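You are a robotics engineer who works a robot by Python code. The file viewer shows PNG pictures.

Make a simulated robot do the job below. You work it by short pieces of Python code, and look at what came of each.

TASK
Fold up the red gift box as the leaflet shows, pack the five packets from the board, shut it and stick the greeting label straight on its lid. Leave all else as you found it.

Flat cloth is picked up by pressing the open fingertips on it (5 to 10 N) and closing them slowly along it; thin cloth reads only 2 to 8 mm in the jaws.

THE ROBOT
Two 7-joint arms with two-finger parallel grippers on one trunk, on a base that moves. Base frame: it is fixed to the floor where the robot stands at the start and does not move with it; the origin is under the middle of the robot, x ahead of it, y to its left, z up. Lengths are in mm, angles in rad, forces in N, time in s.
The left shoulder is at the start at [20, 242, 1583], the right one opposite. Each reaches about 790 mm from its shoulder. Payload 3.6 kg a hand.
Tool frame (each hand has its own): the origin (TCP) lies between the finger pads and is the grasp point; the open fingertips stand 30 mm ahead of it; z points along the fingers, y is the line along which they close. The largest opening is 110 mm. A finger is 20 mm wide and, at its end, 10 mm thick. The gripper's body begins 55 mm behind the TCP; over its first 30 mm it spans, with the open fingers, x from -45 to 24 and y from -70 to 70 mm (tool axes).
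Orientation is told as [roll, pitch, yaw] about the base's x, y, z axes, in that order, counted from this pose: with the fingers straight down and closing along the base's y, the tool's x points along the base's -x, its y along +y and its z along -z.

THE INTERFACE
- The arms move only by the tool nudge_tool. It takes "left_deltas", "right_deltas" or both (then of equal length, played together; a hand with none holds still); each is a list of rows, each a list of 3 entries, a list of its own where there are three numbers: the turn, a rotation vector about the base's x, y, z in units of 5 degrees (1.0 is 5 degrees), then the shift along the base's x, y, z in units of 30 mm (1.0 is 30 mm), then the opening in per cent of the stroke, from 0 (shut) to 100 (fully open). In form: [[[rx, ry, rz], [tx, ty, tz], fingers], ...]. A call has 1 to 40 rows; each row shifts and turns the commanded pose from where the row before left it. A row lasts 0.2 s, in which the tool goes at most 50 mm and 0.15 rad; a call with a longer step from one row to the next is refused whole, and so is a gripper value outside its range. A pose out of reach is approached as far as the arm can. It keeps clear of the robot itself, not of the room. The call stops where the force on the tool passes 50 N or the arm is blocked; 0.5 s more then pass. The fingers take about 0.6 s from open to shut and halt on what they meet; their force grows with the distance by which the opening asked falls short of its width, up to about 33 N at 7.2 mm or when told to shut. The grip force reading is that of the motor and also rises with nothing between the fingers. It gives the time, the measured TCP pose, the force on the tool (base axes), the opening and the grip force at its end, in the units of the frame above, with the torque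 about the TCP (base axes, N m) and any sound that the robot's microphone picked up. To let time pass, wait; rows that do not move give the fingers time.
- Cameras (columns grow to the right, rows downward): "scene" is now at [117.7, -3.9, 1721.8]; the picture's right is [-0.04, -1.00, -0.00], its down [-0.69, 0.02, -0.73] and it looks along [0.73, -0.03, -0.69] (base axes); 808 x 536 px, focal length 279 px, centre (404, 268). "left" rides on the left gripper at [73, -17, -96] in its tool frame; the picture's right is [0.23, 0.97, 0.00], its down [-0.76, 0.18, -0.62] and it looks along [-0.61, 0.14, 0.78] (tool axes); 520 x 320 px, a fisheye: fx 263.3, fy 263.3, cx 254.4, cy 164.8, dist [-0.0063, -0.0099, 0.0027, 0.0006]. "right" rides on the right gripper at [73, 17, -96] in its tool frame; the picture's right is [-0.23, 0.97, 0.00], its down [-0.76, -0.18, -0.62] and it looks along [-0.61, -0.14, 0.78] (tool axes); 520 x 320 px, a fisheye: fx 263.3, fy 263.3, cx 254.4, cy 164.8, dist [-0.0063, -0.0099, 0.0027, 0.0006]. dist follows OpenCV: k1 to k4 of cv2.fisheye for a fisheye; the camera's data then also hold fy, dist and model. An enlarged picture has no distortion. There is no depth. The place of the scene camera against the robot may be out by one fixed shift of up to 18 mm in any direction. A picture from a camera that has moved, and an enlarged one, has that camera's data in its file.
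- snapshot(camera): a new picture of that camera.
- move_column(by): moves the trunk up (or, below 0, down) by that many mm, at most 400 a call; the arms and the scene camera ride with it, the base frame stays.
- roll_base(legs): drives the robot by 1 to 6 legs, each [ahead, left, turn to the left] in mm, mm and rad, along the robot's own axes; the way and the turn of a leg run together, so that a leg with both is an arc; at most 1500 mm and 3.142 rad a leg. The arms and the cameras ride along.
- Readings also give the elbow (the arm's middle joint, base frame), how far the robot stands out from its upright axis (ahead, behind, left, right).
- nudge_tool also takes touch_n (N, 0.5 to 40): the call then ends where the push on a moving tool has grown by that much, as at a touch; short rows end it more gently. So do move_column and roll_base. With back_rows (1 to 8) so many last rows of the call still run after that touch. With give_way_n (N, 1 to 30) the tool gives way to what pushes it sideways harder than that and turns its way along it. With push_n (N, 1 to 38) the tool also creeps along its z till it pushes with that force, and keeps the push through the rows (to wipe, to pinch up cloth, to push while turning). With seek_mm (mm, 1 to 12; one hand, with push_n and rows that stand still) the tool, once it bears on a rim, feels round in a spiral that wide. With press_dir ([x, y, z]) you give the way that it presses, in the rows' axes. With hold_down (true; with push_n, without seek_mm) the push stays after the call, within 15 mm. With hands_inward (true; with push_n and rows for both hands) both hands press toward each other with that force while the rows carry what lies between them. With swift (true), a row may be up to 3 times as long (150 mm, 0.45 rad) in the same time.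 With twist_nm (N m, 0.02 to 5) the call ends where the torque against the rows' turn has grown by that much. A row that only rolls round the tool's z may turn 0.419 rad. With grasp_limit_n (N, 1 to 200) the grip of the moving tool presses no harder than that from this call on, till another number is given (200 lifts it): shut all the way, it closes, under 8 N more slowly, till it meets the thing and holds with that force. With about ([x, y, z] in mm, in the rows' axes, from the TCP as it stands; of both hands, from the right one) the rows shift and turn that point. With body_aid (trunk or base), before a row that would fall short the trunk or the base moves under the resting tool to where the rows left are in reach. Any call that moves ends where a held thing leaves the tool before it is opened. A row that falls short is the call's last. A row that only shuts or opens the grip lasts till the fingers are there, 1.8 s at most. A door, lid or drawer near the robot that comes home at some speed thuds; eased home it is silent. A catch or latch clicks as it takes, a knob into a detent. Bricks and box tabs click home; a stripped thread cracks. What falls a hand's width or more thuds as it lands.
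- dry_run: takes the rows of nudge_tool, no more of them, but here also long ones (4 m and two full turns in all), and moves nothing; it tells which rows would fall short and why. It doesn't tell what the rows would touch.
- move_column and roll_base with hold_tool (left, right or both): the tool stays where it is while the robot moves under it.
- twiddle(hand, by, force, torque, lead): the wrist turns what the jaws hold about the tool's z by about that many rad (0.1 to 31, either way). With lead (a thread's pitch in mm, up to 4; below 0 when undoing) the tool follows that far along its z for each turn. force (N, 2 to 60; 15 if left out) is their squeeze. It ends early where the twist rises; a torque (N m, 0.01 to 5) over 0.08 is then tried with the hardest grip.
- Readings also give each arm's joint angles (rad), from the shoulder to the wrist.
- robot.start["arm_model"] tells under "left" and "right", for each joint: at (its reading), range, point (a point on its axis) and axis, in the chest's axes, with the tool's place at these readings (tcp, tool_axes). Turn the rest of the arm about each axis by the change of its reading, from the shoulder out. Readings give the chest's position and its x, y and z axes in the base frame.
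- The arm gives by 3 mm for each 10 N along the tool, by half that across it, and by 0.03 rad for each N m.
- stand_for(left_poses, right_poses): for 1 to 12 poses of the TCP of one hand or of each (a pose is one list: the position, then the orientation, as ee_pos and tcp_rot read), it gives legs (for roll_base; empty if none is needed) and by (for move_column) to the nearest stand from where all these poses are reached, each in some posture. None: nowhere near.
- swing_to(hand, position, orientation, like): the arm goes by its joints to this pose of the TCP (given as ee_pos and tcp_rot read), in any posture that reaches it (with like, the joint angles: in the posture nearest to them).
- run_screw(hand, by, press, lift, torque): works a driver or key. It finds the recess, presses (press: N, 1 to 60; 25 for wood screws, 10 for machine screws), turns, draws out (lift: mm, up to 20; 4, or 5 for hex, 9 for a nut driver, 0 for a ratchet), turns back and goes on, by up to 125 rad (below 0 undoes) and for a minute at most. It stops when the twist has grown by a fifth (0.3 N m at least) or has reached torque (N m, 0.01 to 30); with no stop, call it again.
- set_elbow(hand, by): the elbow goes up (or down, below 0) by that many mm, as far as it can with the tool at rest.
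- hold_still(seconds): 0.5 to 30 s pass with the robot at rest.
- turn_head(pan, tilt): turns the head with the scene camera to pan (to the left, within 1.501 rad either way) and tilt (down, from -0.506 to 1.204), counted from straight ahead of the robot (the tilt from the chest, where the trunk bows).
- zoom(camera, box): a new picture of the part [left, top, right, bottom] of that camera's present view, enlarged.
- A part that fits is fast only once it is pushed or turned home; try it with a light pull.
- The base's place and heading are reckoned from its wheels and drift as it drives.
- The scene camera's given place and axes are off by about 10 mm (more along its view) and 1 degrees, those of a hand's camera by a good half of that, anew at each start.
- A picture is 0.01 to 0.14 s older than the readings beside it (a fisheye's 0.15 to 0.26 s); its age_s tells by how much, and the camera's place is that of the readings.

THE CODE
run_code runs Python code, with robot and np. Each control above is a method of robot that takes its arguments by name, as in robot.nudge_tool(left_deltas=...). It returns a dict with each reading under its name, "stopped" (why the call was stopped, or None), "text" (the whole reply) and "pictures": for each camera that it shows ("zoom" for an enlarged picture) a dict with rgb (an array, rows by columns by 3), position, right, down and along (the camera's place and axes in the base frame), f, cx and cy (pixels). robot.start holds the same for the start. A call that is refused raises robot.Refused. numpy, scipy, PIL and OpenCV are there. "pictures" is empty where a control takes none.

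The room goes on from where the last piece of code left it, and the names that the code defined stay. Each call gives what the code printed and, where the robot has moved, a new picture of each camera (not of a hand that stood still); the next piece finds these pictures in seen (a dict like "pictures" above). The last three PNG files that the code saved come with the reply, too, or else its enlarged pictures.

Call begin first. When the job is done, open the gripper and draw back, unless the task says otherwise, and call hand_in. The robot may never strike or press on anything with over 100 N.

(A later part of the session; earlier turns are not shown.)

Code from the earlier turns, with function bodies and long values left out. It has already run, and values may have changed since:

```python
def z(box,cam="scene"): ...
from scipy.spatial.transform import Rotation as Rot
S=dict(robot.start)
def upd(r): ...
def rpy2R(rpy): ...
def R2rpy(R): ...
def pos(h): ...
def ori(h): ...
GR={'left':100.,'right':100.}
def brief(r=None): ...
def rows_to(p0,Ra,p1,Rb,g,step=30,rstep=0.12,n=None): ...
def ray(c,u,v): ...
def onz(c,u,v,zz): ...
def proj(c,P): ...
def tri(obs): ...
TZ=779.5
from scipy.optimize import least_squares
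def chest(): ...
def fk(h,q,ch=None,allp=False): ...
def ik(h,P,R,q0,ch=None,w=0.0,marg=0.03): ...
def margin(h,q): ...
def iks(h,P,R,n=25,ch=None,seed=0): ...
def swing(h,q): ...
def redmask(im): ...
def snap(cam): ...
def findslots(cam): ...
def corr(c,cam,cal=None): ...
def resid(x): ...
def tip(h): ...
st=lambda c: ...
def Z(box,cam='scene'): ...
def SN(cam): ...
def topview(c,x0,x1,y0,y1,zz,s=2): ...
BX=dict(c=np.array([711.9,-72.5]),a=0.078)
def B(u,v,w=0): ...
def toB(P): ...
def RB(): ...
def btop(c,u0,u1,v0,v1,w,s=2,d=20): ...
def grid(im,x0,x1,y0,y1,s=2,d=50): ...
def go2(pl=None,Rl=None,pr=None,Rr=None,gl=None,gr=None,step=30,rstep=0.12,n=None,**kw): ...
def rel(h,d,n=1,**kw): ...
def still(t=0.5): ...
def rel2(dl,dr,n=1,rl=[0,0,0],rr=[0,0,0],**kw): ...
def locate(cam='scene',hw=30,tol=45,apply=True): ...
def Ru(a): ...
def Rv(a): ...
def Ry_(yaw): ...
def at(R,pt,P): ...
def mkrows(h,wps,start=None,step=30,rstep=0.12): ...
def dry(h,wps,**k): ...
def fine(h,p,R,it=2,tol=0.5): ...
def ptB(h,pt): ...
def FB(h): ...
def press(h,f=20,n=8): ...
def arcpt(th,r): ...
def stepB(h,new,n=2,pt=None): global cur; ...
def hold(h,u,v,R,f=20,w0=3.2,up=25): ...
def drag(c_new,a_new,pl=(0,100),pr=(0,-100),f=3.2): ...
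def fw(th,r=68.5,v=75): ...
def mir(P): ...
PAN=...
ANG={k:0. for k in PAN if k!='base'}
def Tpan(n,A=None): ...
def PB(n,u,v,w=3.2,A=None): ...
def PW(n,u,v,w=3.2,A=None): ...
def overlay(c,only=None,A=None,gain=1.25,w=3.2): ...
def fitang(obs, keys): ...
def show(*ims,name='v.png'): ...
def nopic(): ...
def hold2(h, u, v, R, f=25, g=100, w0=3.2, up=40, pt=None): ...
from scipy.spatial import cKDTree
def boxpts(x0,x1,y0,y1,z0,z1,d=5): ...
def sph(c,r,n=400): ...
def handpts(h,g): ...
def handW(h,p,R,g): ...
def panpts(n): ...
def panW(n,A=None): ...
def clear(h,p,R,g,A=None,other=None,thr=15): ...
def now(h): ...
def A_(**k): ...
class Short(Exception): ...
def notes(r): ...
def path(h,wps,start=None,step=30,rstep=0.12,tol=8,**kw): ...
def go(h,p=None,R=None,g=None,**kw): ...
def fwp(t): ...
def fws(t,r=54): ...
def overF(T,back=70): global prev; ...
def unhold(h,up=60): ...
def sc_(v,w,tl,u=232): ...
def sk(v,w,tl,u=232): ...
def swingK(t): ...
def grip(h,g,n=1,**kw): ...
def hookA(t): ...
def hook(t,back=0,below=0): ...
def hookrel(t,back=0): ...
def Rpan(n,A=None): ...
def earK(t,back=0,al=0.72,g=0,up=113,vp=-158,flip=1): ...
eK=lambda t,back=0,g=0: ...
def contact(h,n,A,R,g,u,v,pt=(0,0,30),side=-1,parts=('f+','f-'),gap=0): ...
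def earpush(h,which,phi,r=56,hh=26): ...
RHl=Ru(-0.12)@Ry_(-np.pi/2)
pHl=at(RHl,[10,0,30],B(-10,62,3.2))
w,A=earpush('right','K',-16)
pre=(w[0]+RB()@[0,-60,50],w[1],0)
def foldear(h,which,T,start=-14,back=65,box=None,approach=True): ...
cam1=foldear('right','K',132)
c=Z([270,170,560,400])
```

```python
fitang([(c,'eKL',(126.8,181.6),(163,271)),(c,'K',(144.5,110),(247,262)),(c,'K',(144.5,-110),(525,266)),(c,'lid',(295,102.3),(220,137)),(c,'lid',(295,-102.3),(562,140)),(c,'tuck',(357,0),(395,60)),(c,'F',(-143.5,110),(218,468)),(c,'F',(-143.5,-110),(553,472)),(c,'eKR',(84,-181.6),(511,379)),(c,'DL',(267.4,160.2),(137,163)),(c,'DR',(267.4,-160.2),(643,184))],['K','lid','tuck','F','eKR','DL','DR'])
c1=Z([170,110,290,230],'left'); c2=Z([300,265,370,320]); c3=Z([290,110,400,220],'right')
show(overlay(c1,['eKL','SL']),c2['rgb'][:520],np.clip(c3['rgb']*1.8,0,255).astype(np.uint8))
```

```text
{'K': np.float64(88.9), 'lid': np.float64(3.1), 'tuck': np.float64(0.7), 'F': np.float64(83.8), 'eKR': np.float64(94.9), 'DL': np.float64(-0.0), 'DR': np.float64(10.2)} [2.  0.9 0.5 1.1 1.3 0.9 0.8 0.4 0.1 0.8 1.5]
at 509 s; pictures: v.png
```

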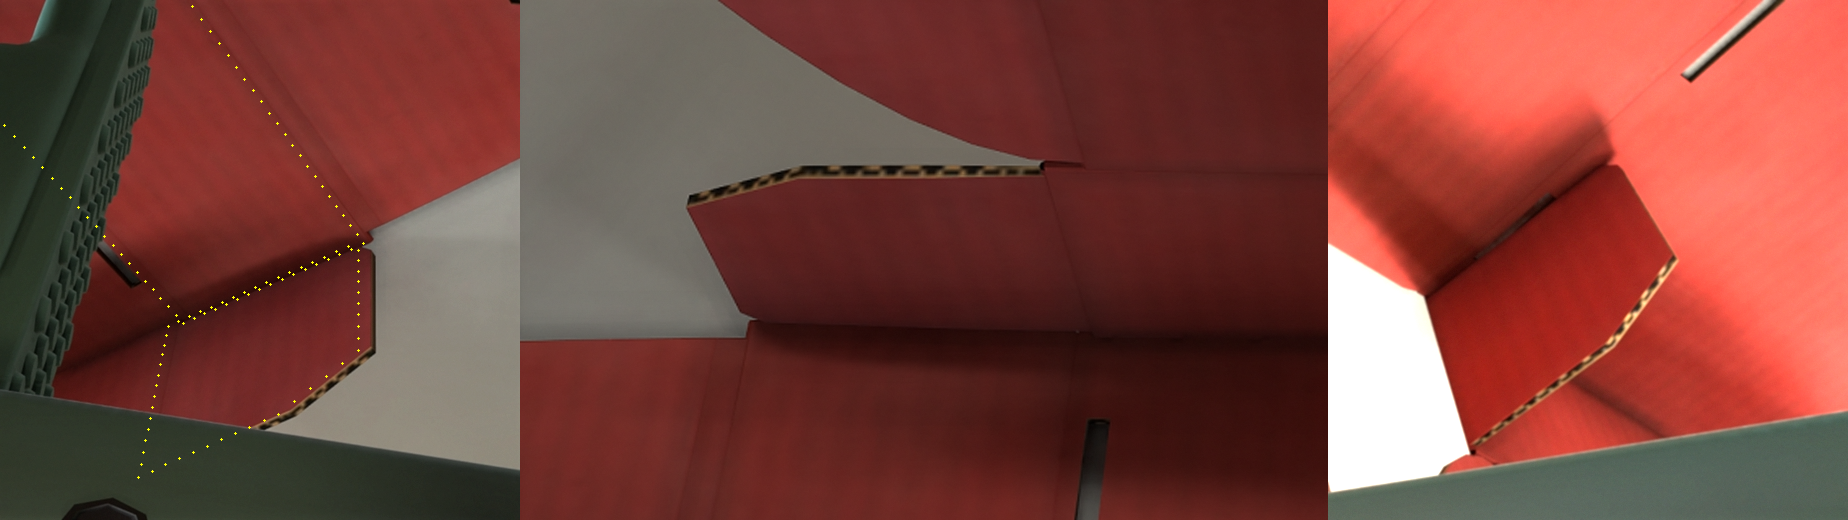

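```python
RHl=Ru(-0.15)@Ry_(-np.pi/2); pHl=at(RHl,[10,0,30],B(-10,55,3.2))
print('holder',clear('left',pHl,RHl,66,thr=25))
for phi in(-14,45,90,110,132):
    w,A=earpush('right','F',phi); print(phi,clear('right',*w,A=A,other=(pHl,RHl,66),thr=14))
go('left',B(-20,200,170),Ry_(-np.pi/2),g=66)
go('left',pHl+[0,0,100],RHl)
hold2('left',-10,55,RHl,f=26,g=66,up=70)
w,A=earpush('right','F',-14)
dry('right',[(w[0]+[0,0,75],w[1]),w]+[earpush('right','F',p)[0] for p in(20,60,100,132)])
```

```text
holder f+/base:0 f+/table:3 f-/base:0 f-/F:14 f-/table:3 body/F:15 body/K:21 body/lid:14 body/DL:20 wrist/lid:21 wrist/tuck:21
-14 f-/eFR:0
45 f+/eFR:9 f-/eFR:0
90 f+/eFR:0 f-/eFR:0
110 f+/eFR:0 f-/eFR:3 f-/eKR:10
132 f+/eFR:0 f-/eFR:7
STOP stopped in row 5 (left hand): the force on the tool changed by as much as was asked; the c
hold [-10.4  56.7   4.1] [-2.5  2.5 26.8] [0.25 0.28 0.02] None
right hand would fall short: row 1, 2 (row 1: joint 4 at its end (1 is at the shoulder); short by 82.0 mm and 0.384 rad; another posture of the arm reaches the last pose; with body_aid the robot looks for a place from which the rows are in reach)
at 518 s; pictures: scene, left
```

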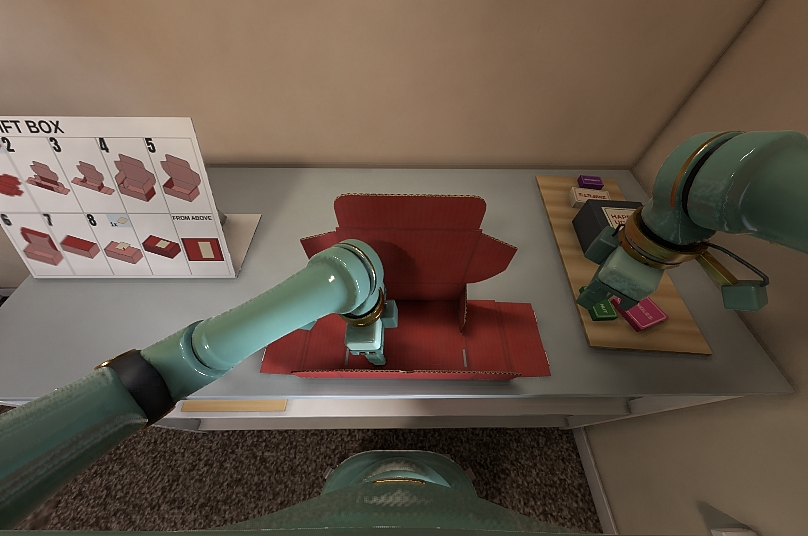

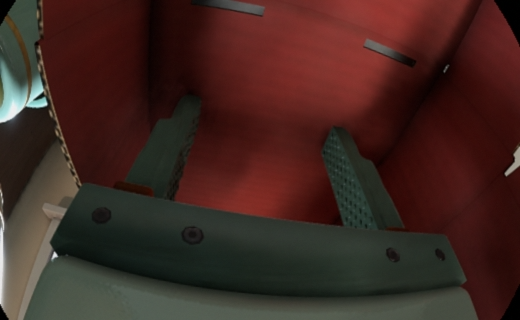

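```python
unhold('left',110)
go('left',B(-10,260,170),Ry_(-np.pi/2))
go('right',B(0,-260,170),Ry_(np.pi/2))
r=upd(robot.roll_base(legs=[[-85,0,0]])); notes(r); print(r['robot x, y, heading'])
still(); locate()
pHl=at(RHl,[10,0,30],B(-10,55,3.2))
go('left',B(-20,200,170),Ry_(-np.pi/2),g=66)
go('left',pHl+[0,0,100],RHl)
hold2('left',-10,55,RHl,f=26,g=66,up=70)
w,A=earpush('right','F',-14)
dry('right',[(w[0]+[0,0,75],w[1]),w]+[earpush('right','F',p)[0] for p in(20,60,100,132)])
nopic()
```

```text
[110.2, -26.4, 0.038]
[('LB', [601.4, 92.6])]
STOP stopped in row 5 (left hand): the force on the tool changed by as much as was asked; the c
hold [-8.2 52.9  4.3] [-1.   1.5 25.3] [ 0.15  0.17 -0.04] None
every row is in reach
at 535 s; pictures: scene, right
```

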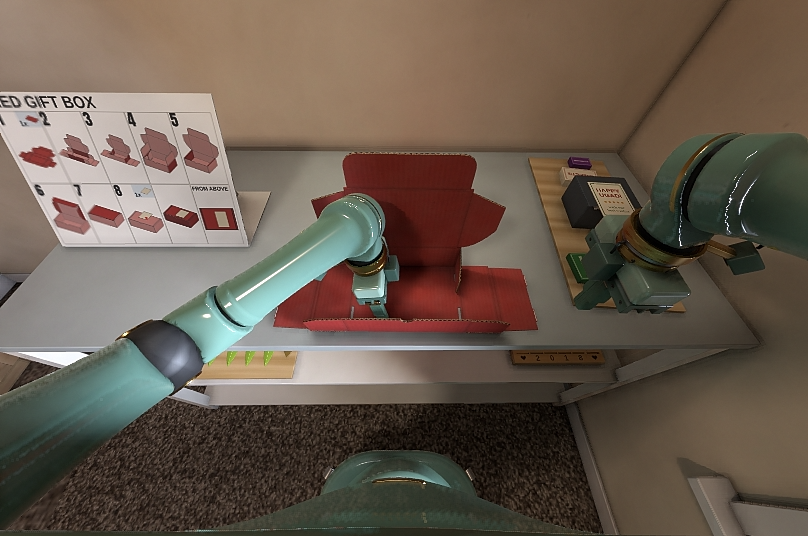

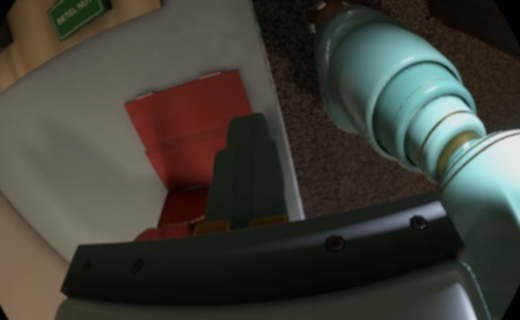

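```python
cam1=foldear('right','F',132)
go('right',pos('right')+RB()@[0,-25,70],step=20)
go('right',B(0,-270,170),Ry_(np.pi/2))
c=Z([400,230,560,360]); ANG['eFR']=90
show(overlay(cam1,['eFR','F'],A=A_(eFR=132)),overlay(c,['eKR','eFR','F','base','SR','IR']))
```

```text
eFR 132 [-0.6 -1.6  1.5] [ 0.4 -0.9  1.2]
at 551 s; pictures: scene, right, v.png
```

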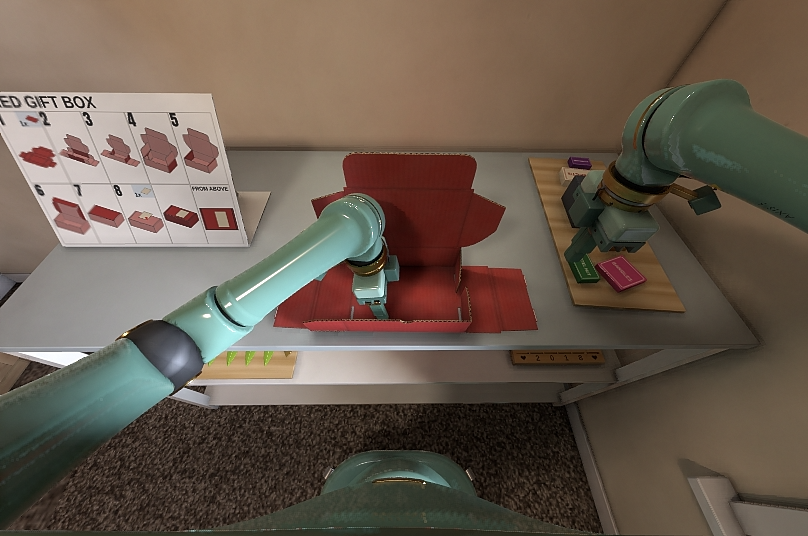

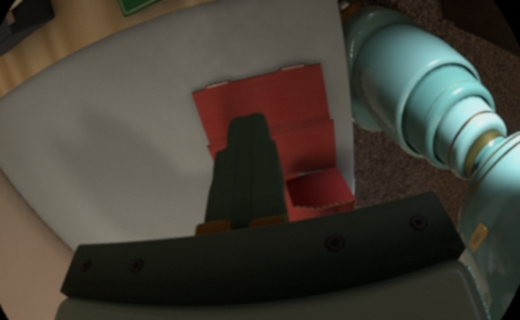

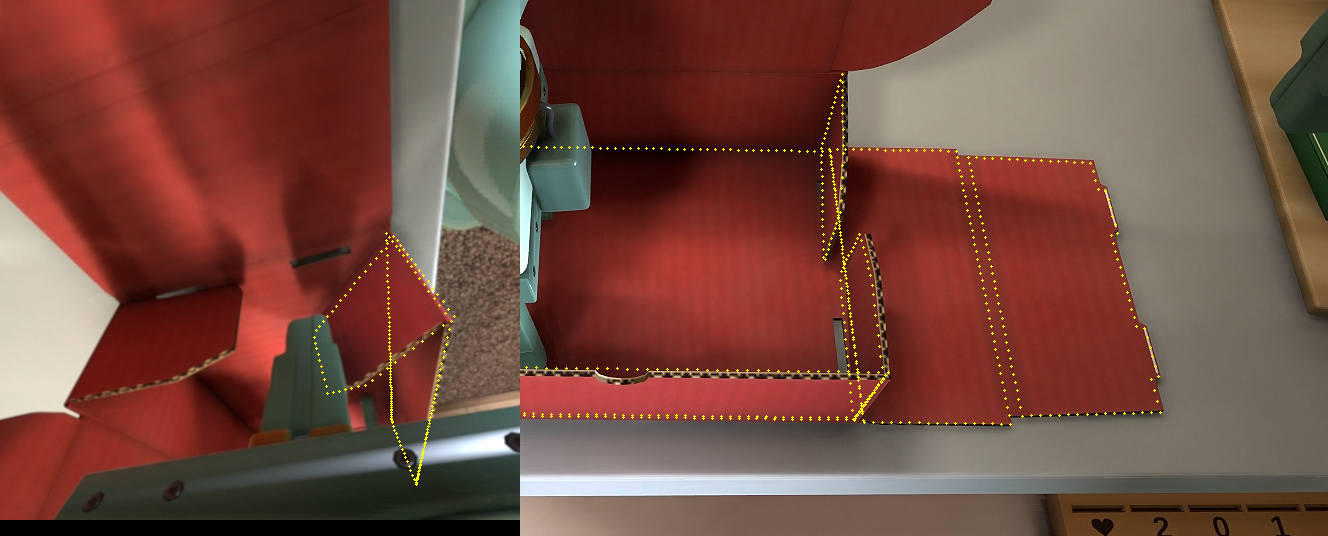

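```python
ANG.update(eFR=87,F=83)
unhold('left',110)
go('left',B(0,260,170),Ry_(-0.6),g=0)
RHr=Ru(0.15)@Ry_(np.pi/2); pHr=at(RHr,[10,0,30],B(-10,-55,3.2))
print('holder',clear('right',pHr,RHr,66,thr=25))
for which in'KF':
  for phi in(-14,20,45,70,90,110,132):
    w,A=earpush('left',which,phi); print(which,phi,clear('left',*w,A=A,other=(pHr,RHr,66),thr=16))
go('right',pHr+[0,0,110],RHr,g=66)
hold2('right',-10,-55,RHr,f=26,g=66,up=70)
w,A=earpush('left','K',-14); pre=(w[0]+RB()@[0,60,50],w[1],0)
print(at(pre[1],[0,0,190],pre[0]).round(),at(w[1],[0,0,190],w[0]).round())
dry('left',[pre,w]+[earpush('left','K',p)[0] for p in(20,60,100,132)])
sc=SN('scene'); 
P,e=onz(sc,249,246,TZ),0; print('leaflet foot',P.round())
c=Z([130,80,330,260]); show(c['rgb'])
```

```text
holder f+/base:1 f+/F:15 f+/table:3 f-/base:1 f-/table:3 body/F:16 body/K:21 body/lid:14 body/DR:20 wrist/lid:21 wrist/tuck:20
K -14 f+/eKL:0 f-/eKL:0
K 20 f+/eKL:3 f-/eKL:0
K 45 f+/eKL:5 f-/eKL:1
K 70 f+/eKL:7 f-/eKL:0
K 90 f+/eKL:8 f-/eKL:0
K 110 f+/eKL:7 f-/eKL:0
K 132 f+/eKL:6 f-/eKL:0
F -14 f+/eFL:0 f-/eFL:16
F 20 f+/eFL:0 f-/eFL:15
F 45 f+/eFL:0 f-/eFL:9
F 70 f+/eFL:1 f-/eFL:4
F 90 f+/eFL:0 f-/eFL:0
F 110 f+/eFL:3 f-/eFL:0
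F 132 f+/eFL:7 f-/eFL:1
STOP stopped in row 5 (right hand): the force on the tool changed by as much as was asked; the 
hold [ -8.8 -55.6   3.3] [-0.1 -3.1 25.3] [-0.26  0.21 -0.03] None
[656. 379. 997.] [659. 319. 947.]
every row is in reach
leaflet foot [679. 353. 780.]
at 564 s; pictures: scene, right, left, v.png
```

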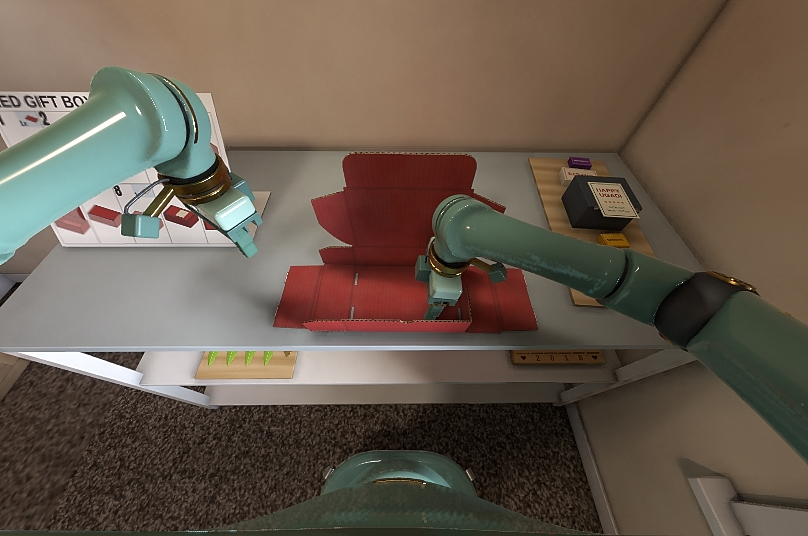

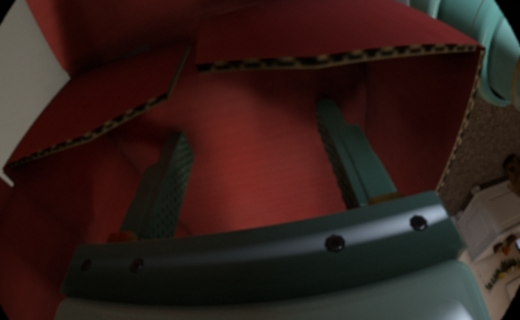

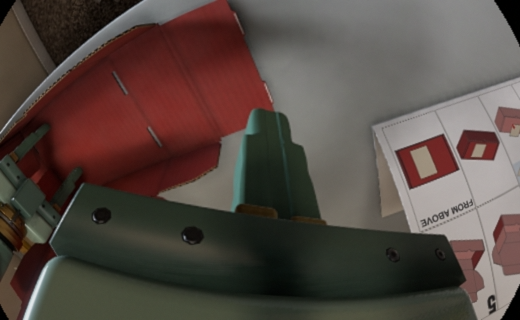

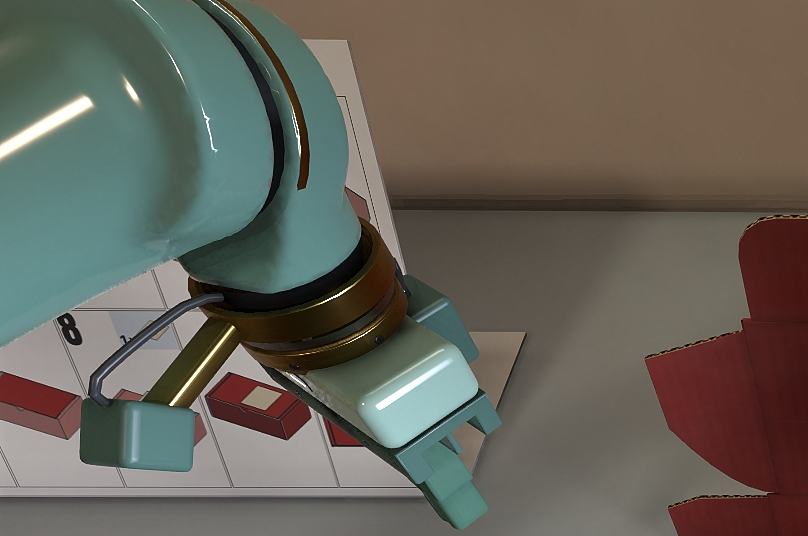

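```python
o,d=ray(sc,213,93); top=o+d*(358-o[1])/d[1]; print('leaflet top',top.round())
foot=np.array([679,353,TZ]); LEAF=np.array([foot+(top-foot)*s+np.array([-0.053*t,t,0]) for s in np.linspace(0,1,40) for t in np.linspace(0,420,60)]); LT=cKDTree(LEAF)
def leafgap(w): return min(LT.query(v)[0].min() for v in handW('left',*w).values()).round()
print(leafgap(pre),leafgap(w),leafgap(earpush('left','K',-9)[0]))
for s in np.linspace(0,1,6):
    Rm=Rot.from_rotvec(Rot.from_matrix(pre[1]@ori('left').T).as_rotvec()*s).as_matrix()@ori('left'); pm=pos('left')+(pre[0]-pos('left'))*s
    print(s,clear('left',pm,Rm,0,thr=25),leafgap((pm,Rm,0)))
```

```text
leaflet top [ 828.  358. 1042.]
29.0 46.0 46.0
0.0  171.0
0.2  138.0
0.4  108.0
0.6000000000000001  79.0
0.8  54.0
1.0  29.0
at 564 s; pictures: none, as the robot has not moved
```

```python
w,A=earpush('left','K',-12); pre=(w[0]+RB()@[-4,35,45],w[1],0); print(clear('left',*pre,thr=25),leafgap(pre))
path('left',[(pre[0]+RB()@[-70,15,0],pre[1],0),pre],step=20); path('left',[w],step=12); still()
cam1=foldear('left','K',131,start=-12,approach=False)
ANG['eKL']=88
c1=Z([260,220,420,350])
go('left',pos('left')+RB()@[-10,40,60],step=20)
go('left',B(-30,210,150),Ry_(-np.pi/2))
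c=Z([260,220,420,350])
show(overlay(cam1,['eKL','K'],A=A_(eKL=131)),overlay(c,['eKL','eFL','F','base','SL','IL','K']))
```

```text
44.0
eKL 131 [-0.9  1.4 -0.2] [-0.1  0.   0.1]
at 584 s; pictures: scene, left, v.png
```

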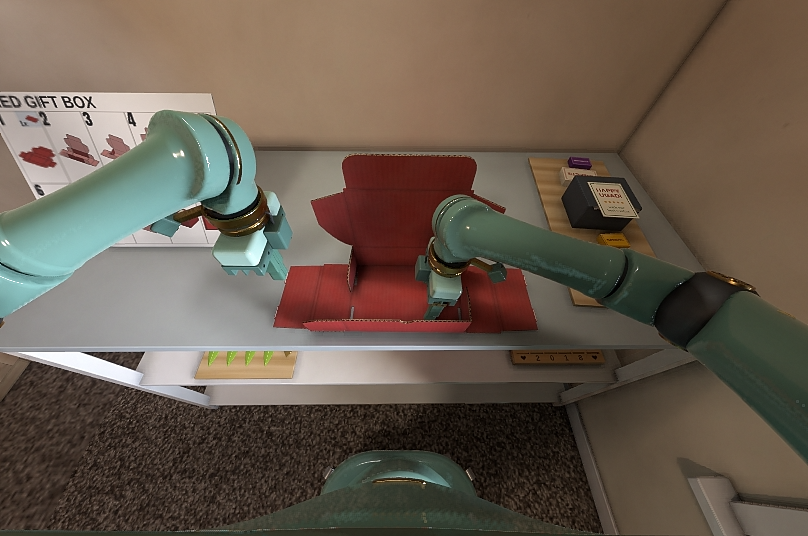

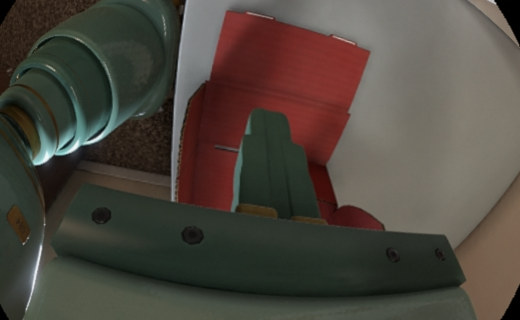

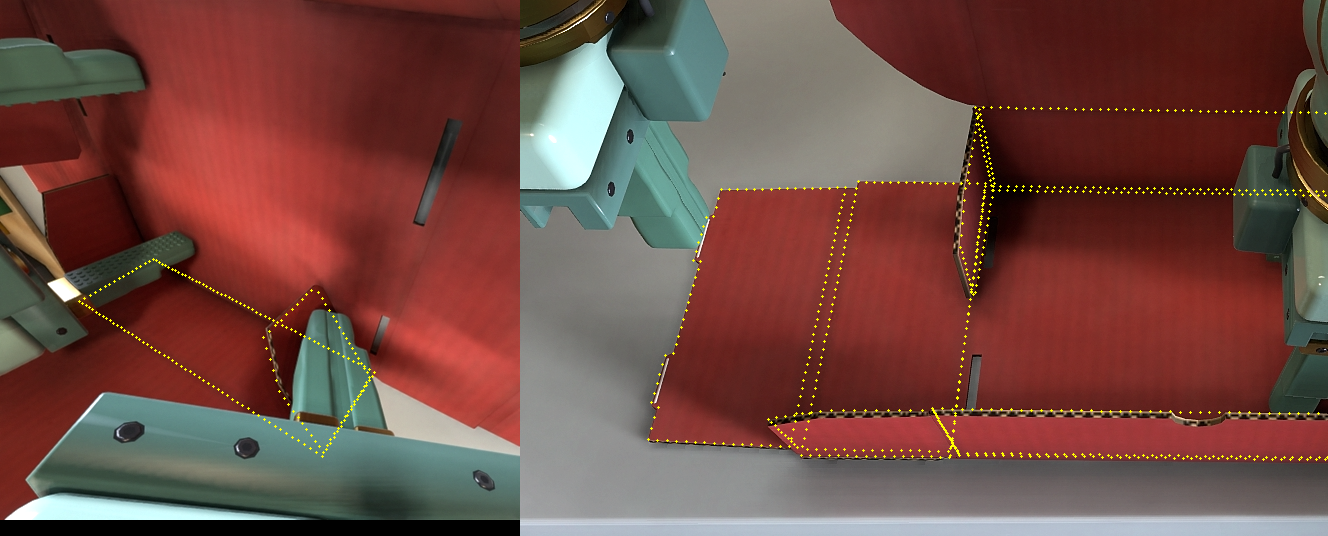

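```python
ANG['eKL']=87.5
w,A=earpush('left','F',-14)
dry('left',[(w[0]+[0,0,75],w[1]),w]+[earpush('left','F',p)[0] for p in(20,60,100,133)])
cam1=foldear('left','F',133)
go('left',pos('left')+RB()@[0,25,70],step=20)
go('left',B(0,270,170),Ry_(-np.pi/2))
unhold('right',110)
go('right',B(0,-270,170),Ry_(np.pi/2))
ANG['eFL']=88
c=Z([260,140,560,350]); show(overlay(c))
```

```text
every row is in reach
eFL 133 [ 1.2 -1.2 -1.1] [0.7 0.4 0.1]
at 603 s; pictures: scene, right, left, v.png
```

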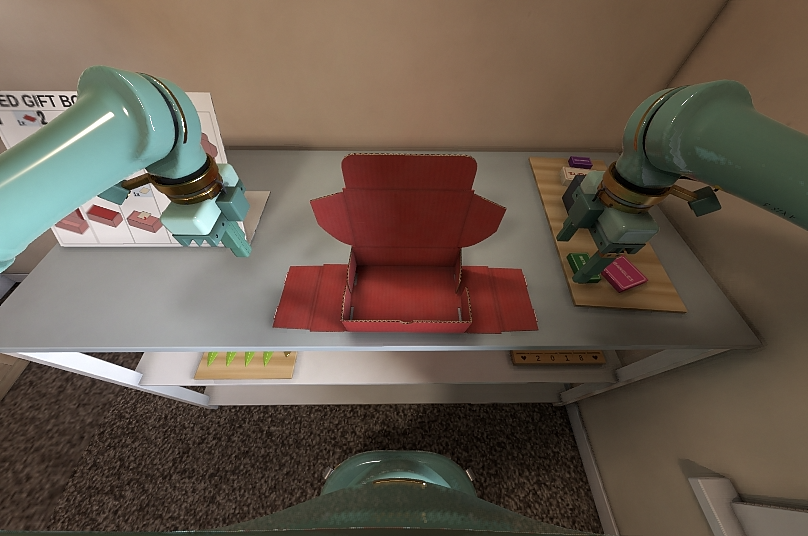

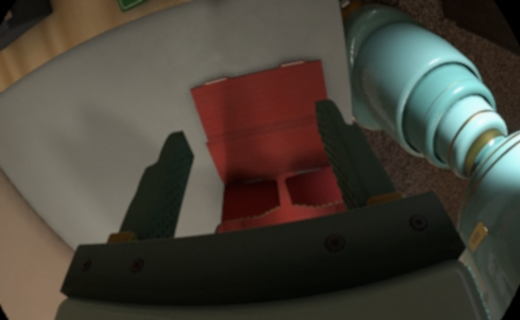

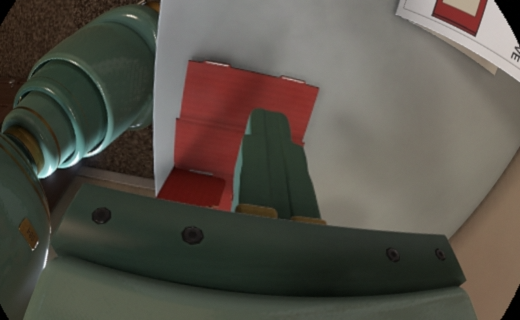

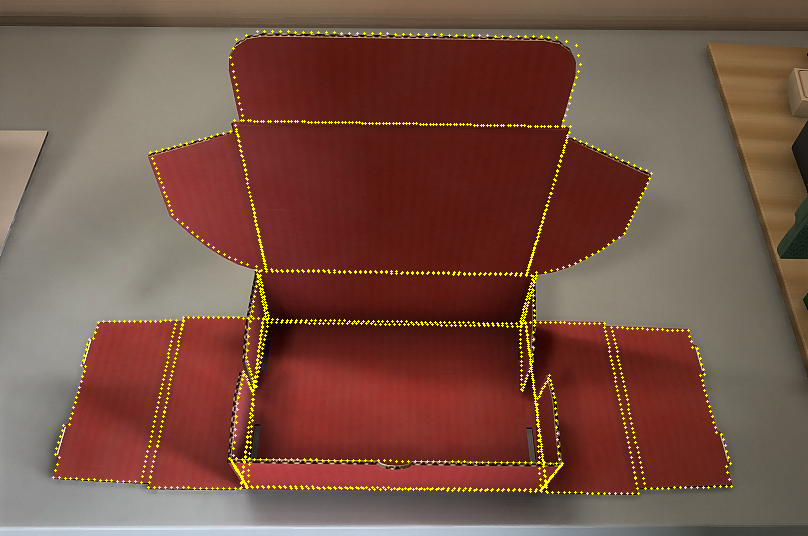

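```python
go('left',B(0,250,170),Ry_(-np.pi/2)); go('right',B(0,-250,170),Ry_(np.pi/2))
r=upd(robot.roll_base(legs=[[55,0,0]])); notes(r); print(r['robot x, y, heading']); still()
def dpinch(h,A,back=0,g=0,al=0.45,up=236,vp=134,flip=1):
    s=1 if h=='left' else -1; n='DL' if s>0 else 'DR'
    zt=np.array([-np.sin(al),-s*np.cos(al),0]); xt=flip*np.array([-np.cos(al),s*np.sin(al),0]); R=Rpan(n,A)@np.c_[xt,np.cross(zt,xt),zt]
    return (at(R,[0,0,18],PW(n,up,s*vp,1.6,A))-R[:,2]*back,R,g)
seq=[A_(),A_(DR=-22),A_(DR=-2),A_(DR=-2,lid=-24)]
pHl=at(RHl,[10,0,30],B(-10,55,3.2))
for A in seq:
    w=dpinch('right',A); print(at(w[1],[0,0,190],w[0]).round(),clear('right',*w,A=A,other=(pHl,RHl,66),thr=25))
dry('right',[dpinch('right',A_(),70)]+[dpinch('right',A) for A in seq])
c=Z([250,140,580,400]); show(overlay(c))
```

```text
[166.4, -21.2, 0.037]
[ 609. -331. 1030.] f+/lid:15 f+/DR:-1 f-/lid:15 f-/DR:-1
[ 729. -315. 1034.] f+/lid:15 f+/DR:-1 f-/lid:15 f-/DR:-1
[ 655. -333. 1032.] f+/lid:15 f+/DR:-1 f-/lid:15 f-/DR:-1
[ 737. -330. 1011.] f+/lid:15 f+/DR:-1 f-/lid:15 f-/DR:-1
every row is in reach
at 607 s; pictures: scene, right, left, v.png
```

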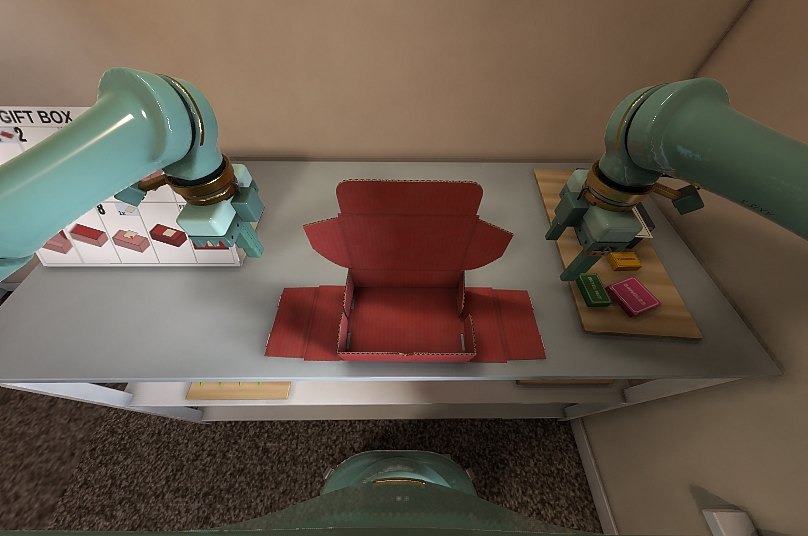

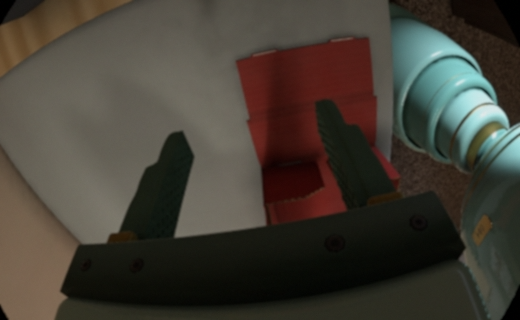

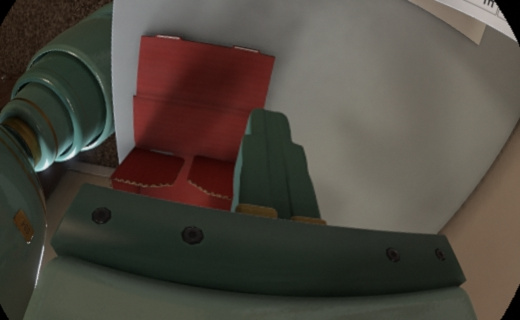

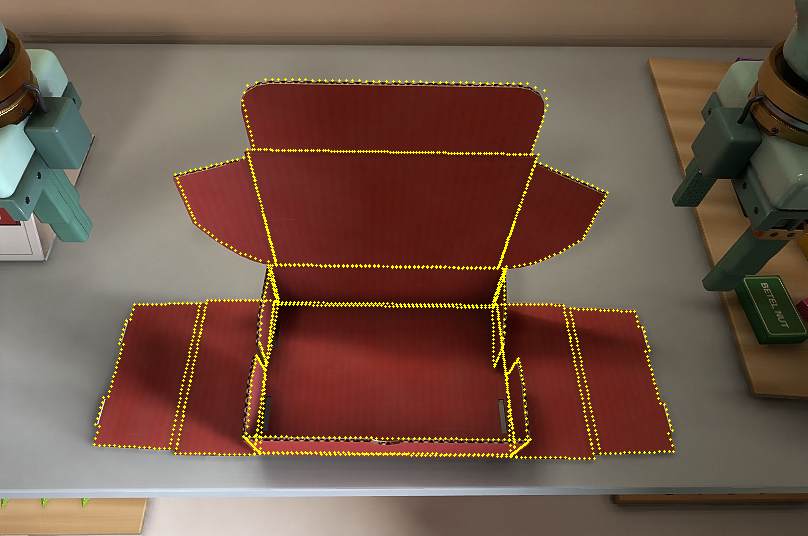

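```python
go('left',pHl+[0,0,110],RHl,g=66)
hold2('left',-10,55,RHl,f=26,g=66,up=70)
path('right',[dpinch('right',A_(),75,40)]); still()
c1=Z([150,0,350,200],'right'); c2=Z([440,195,540,285])
show(overlay(c1,['DR','lid','K'],gain=1.7),overlay(c2,['DR','lid','K']))
```

```text
STOP stopped in row 5 (left hand): the force on the tool changed by as much as was asked; the c
hold [-9.4 53.5  2.5] [-2.5  0.8 27.1] [0.15 0.23 0.01] None
at 619 s; pictures: scene, right, left, v.png
```

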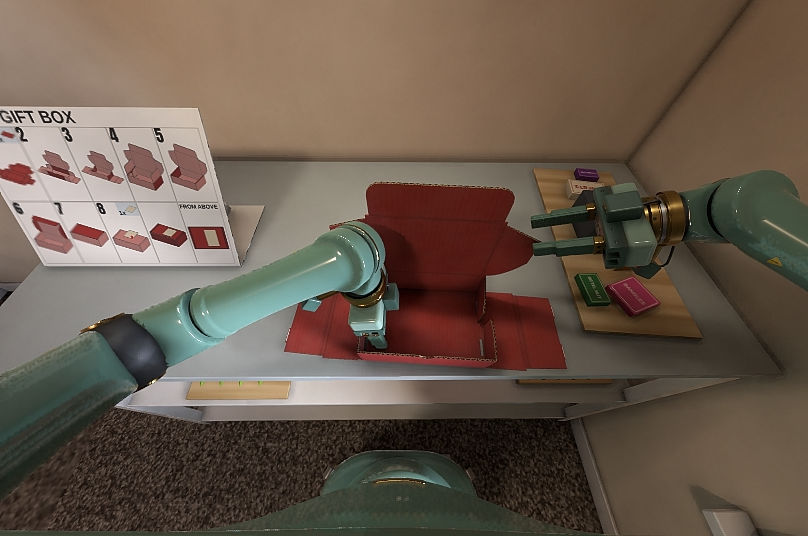

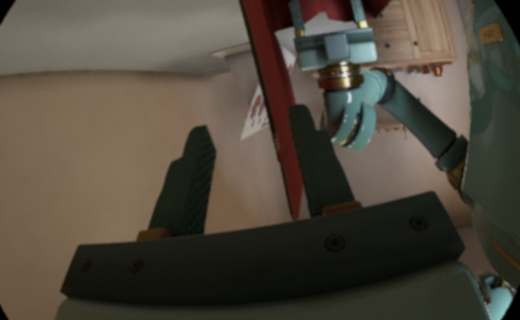

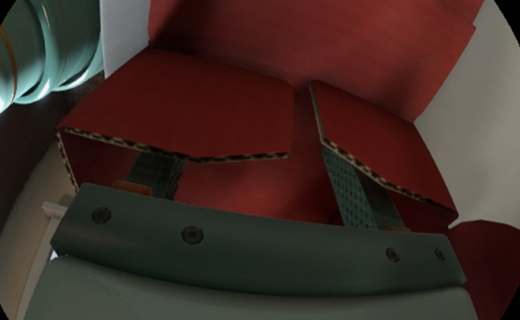

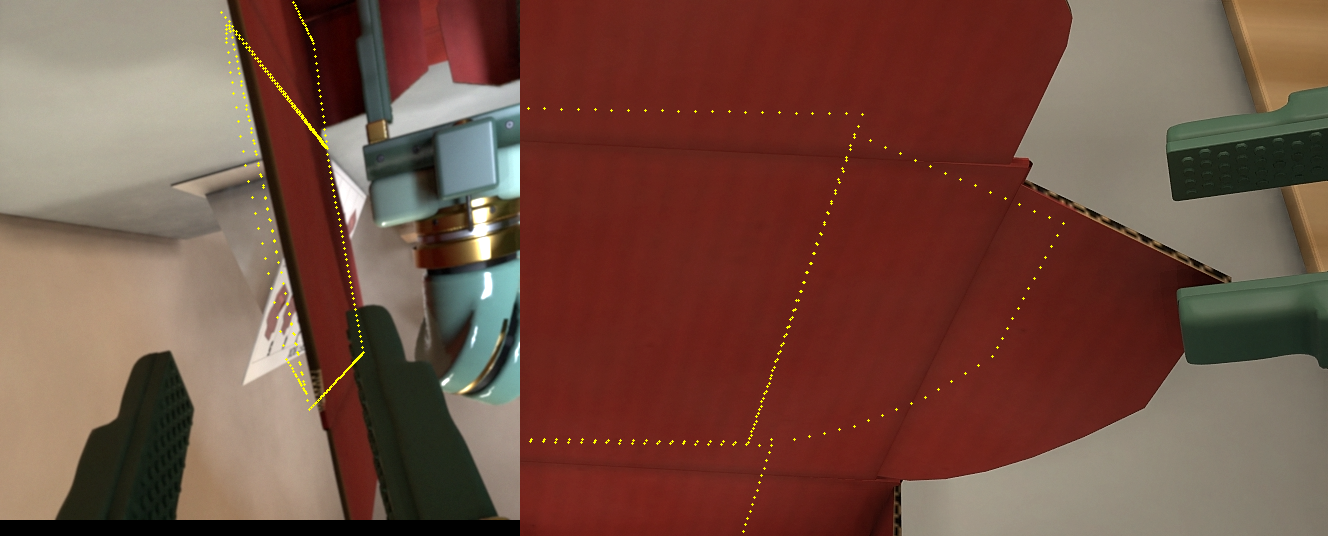

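```python
c=Z([275,170,585,380]); show(c['rgb'])
```

```text
at 619 s; pictures: v.png
```

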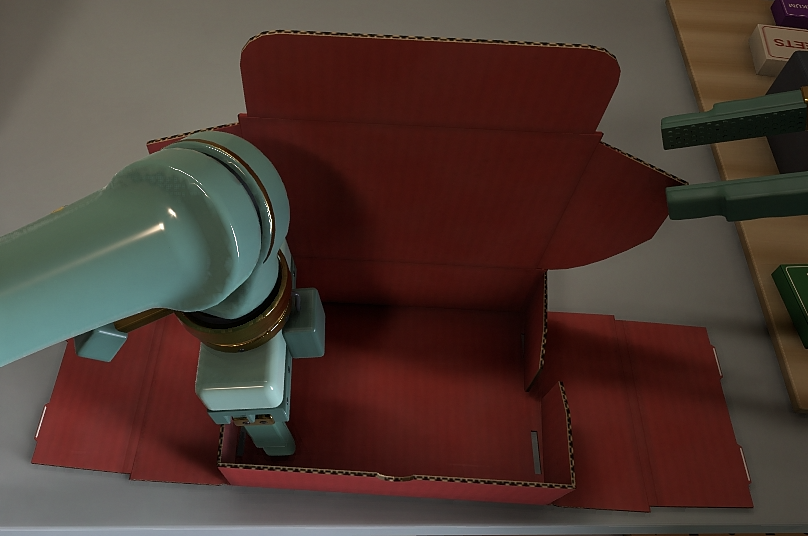

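```python
def fitall(obs,keys,pose=True):
    c0,a0=BX['c'].copy(),BX['a']
    def f(x):
        if pose: BX.update(c=x[:2],a=x[2]/100)
        A=dict(ANG); A.update(zip(keys,x[3:])); res=[]
        for c,n,q,p in obs:
            o,d=ray(c,*p); res+=list(np.cross(PW(n,*q,A=A)-o,d))
        return np.r_[res,(x[3:]-[ANG[k] for k in keys])*0.03,(x[:3]-np.r_[c0,a0*100])*0.001]
    s=least_squares(f,np.r_[c0,a0*100,[ANG[k] for k in keys]]); e=f(s.x)[:3*len(obs)]; ANG.update(zip(keys,map(float,s.x[3:])))
    print('box',BX['c'].round(1),round(BX['a'],4),{k:round(ANG[k],1) for k in keys},np.linalg.norm(e.reshape(-1,3),axis=1).round(1))
fitall([(c,'IL',(-70.3,253.3),(32,462)),(c,'IR',(-70.3,-253.3),(752,505)),(c,'IR',(71,-253.3),(705,327)),(c,'SR',(-77,-181.7),(650,510)),(c,'SL',(-77,181.7),(130,479)),
 (c,'F',(-143.5,110),(219,463)),(c,'F',(-143.5,-110),(574,485)),(c,'K',(144.5,-110),(546,270)),(c,'lid',(295,102.3),(239,116)),(c,'lid',(295,-102.3),(602,134)),(c,'DL',(267.4,160.2),(148,145)),(c2,'DR',(267.4,-160.2),(710,282)),(c1,'DR',(267.4,-160.2),(361,352))][:-1],['F','K','lid','DL','DR'])
c3=Z([200,60,360,220],'right')
show(overlay(c),overlay(c3,['DR','lid','DL','tuck'],gain=1.7))
print(clear('left',*now('left'),thr=20)); print(clear('right',*now('right'),thr=30))
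```

```text
box [561.2 -51.1] -0.0114 {'F': 82.1, 'K': 91.0, 'lid': 2.2, 'DL': 2.1, 'DR': 10.7} [0.8 0.5 1.1 0.5 0.8 0.4 0.8 0.7 0.4 1.2 0.7 0.3]
f+/base:-0 f+/eKL:9 f+/table:3 f-/base:-0 f-/F:16 f-/eFL:12 f-/table:3 body/F:15 body/K:20 body/lid:7 body/eFL:13 body/eKL:18 body/DL:10 wrist/lid:16 wrist/tuck:16 wrist/DL:16
f+/DR:9
at 619 s; pictures: v.png
```

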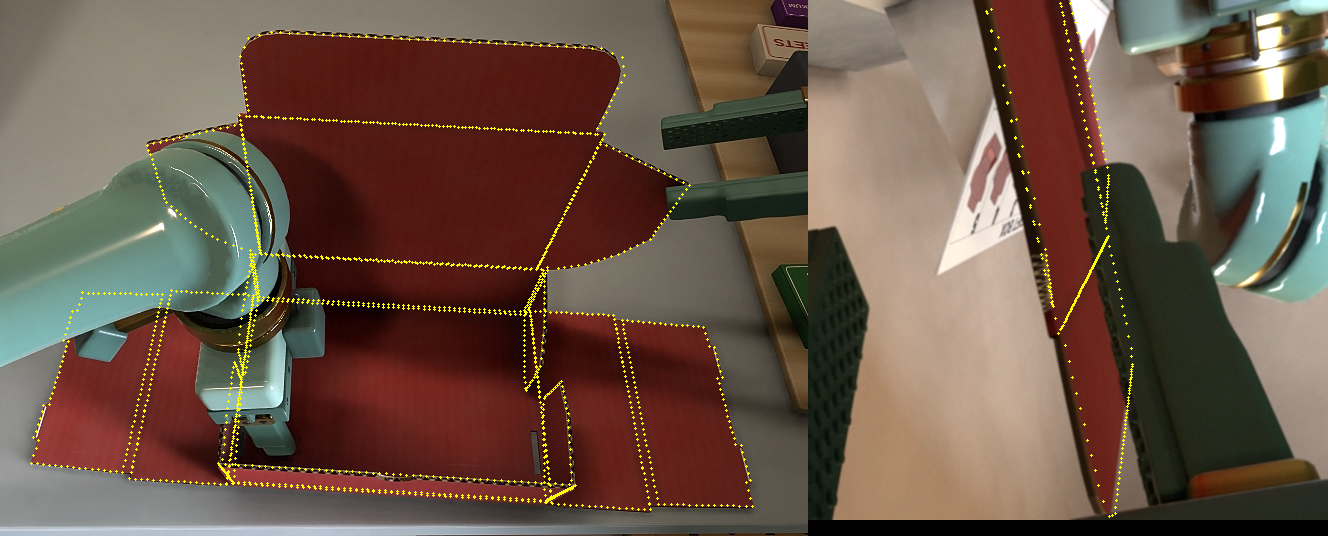

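```python
def sweep(h,wps,start=None,A=None,skip=(),step=12):
    T=[(n,cKDTree(panW(n,A))) for n in PAN if n not in skip]; allp=np.vstack([t.data for n,t in T]); lab=np.concatenate([[n]*t.n for n,t in T]); tr=cKDTree(allp)
    p0,Ra,g0=now(h) if start is None else start; worst=(99,'')
    for w in wps:
        rv=Rot.from_matrix(w[1]@Ra.T).as_rotvec(); n=max(1,int(max(np.linalg.norm(w[0]-p0)/step,np.linalg.norm(rv)/0.08))); g=w[2] if len(w)>2 else g0
        for s in np.linspace(0,1,n+1)[1:]:
            H=handW(h,p0+(w[0]-p0)*s,Rot.from_rotvec(rv*s).as_matrix()@Ra,g)
            for k,v in H.items():
                d,i=tr.query(v,distance_upper_bound=40); j=d.argmin()
                if d[j]-1.6<worst[0]: worst=(round(d[j]-1.6,1),f'{k}/{lab[i[j]]} s={s:.2f}')
                if h=='left':
                    dl=LT.query(v,distance_upper_bound=60)[0].min()-10
                    if dl<worst[0]: worst=(round(dl,1),f'{k}/leaflet(+10)')
        p0,Ra,g0=np.array(w[0],float),w[1],g
    return worst
def safe(h,wps,lim=7,**kw):
    wps=[(np.array(w[0],float),w[1],w[2] if len(w)>2 else GR[h]) for w in wps]
    wv=sweep(h,wps)
    if wv[0]<lim: raise Short(f'clearance {wv}')
    return path(h,wps,**kw)
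safe('right',[dpinch('right',A_(),55,40)],lim=5,step=8)
safe('right',[dpinch('right',A_(),0,40)],step=10); fine('right',*dpinch('right',A_())[:2])
grip('right',8); grip('right',0,2); still(); print(S['right_opening'],FB('right'),S['right_moment'])
prev=now('right')
for a in(0,-10,-20):
    w=dpinch('right',A_(DR=a)); path('right',[w],start=prev,step=4,rstep=0.05); prev=w; still(1); print(a,FB('right'),S['right_moment'])
w=dpinch('right',A_(DR=-1)); path('right',[w],start=prev,step=4,rstep=0.05); prev=w; still(1); print(FB('right'),S['right_moment'])
for a in(-6,-14,-22):
    w=dpinch('right',A_(DR=-1,lid=a,K=90)); path('right',[w],start=prev,step=5,rstep=0.05); prev=w; still(1); print(a,FB('right'),S['right_moment'])
c1=Z([275,140,585,380])
w=dpinch('right',A_(DR=-1,lid=-4,K=90)); path('right',[w],start=prev,step=5,rstep=0.05); prev=w; still(1); print(FB('right'),S['right_moment'])
grip('right',40,2); still()
c2=Z([275,140,585,380]); show(overlay(c1,['K','lid','DR','tuck','DL'],A=A_(DR=-1,lid=-22,K=90)),overlay(c2,['K','lid','DR','tuck','DL'],A=A_(DR=-1,lid=-4,K=90)))
```

```text
2.1 [-0.2  0.3  1.4] [0.04, 0.12, 0.05]
0 [ 0.1 -1.6  2.1] [0.01, 0.08, -0.02]
-10 [-0.4 -1.9  1.7] [0.24, 0.1, -0.01]
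-20 [-0.9 -1.1  1.8] [0.15, 0.16, -0.05]
[-0.9  1.5  0.2] [0.05, 0.13, 0.08]
-6 [1.1 1.  2.6] [0.03, -0.17, -0.06]
-14 [1.5 1.5 3.9] [0.04, -0.24, -0.08]
-22 [3.5 1.2 1.9] [-0.03, -0.46, -0.11]
[0.1 0.3 2.9] [-0.01, -0.01, 0.04]
at 645 s; pictures: scene, right, v.png
```

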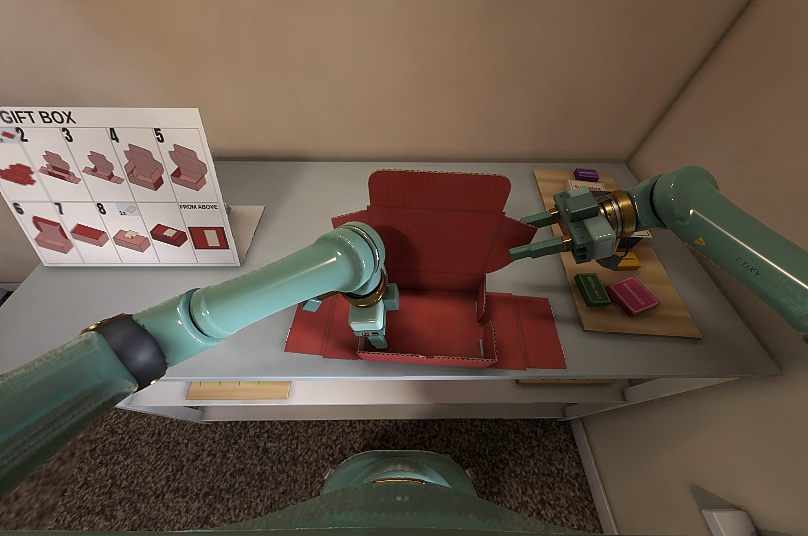

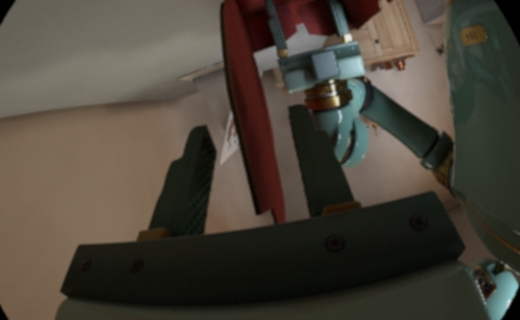

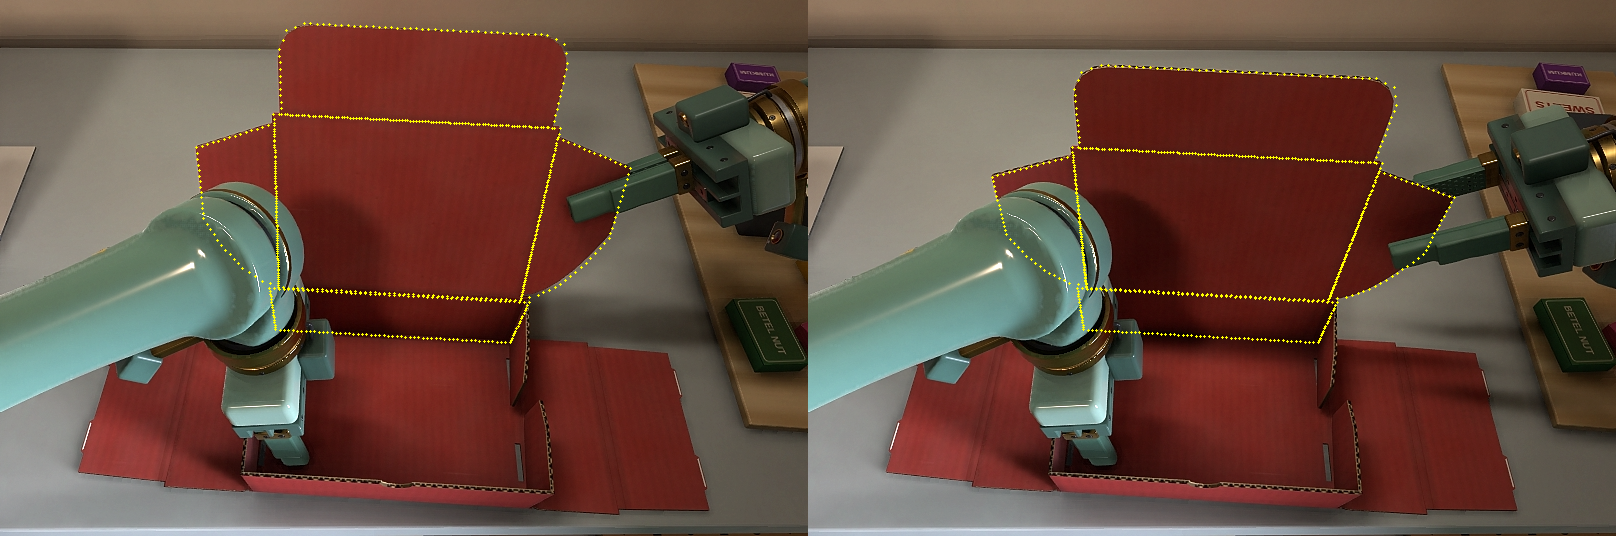

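```python
ANG.update(K=90,lid=-3.5,DR=0,DL=2)
safe('right',[(pos('right')-ori('right')[:,2]*75,ori('right'))],step=15)
safe('right',[(B(-10,-270,160),Ry_(0),0)])
unhold('left',100)
def fpinch(h,v,back=0,g=0):
    s=1 if h=='left' else -1
    R=Rv(-np.radians(90-ANG['F']))@Ru(-s*0.15)@Ry_(-s*np.pi/2)
    return (at(R,[0,0,18],PW('F',-76-46,v,1.6))-R[:,2]*back,R,g)
safe('left',[fpinch('left',35,70,35)]); safe('left',[fpinch('left',35,0,35)],step=12); fine('left',*fpinch('left',35)[:2])
grip('left',8); grip('left',0,2); still(); print(S['left_opening'],FB('left'))
def carry(h,c_new,a_new,dz=0):
    pb=toB(pos(h)); da=a_new-BX['a']; R=Rot.from_rotvec([0,0,da]).as_matrix()@ori(h)
    BX.update(c=np.array(c_new,float),a=a_new); path(h,[(B(*pb)+[0,0,dz],R)],step=6,rstep=0.02); still()
carry('left',[572,3],0.04); print(FB('left'),S['left_moment'])
c=Z([235,140,585,390]); show(overlay(c))
```

```text
2.7 [-0.2 -0.9  0.8]
[-0.1 -0.2  0.5] [0.07, 0.0, 0.04]
at 662 s; pictures: scene, right, left, v.png
```

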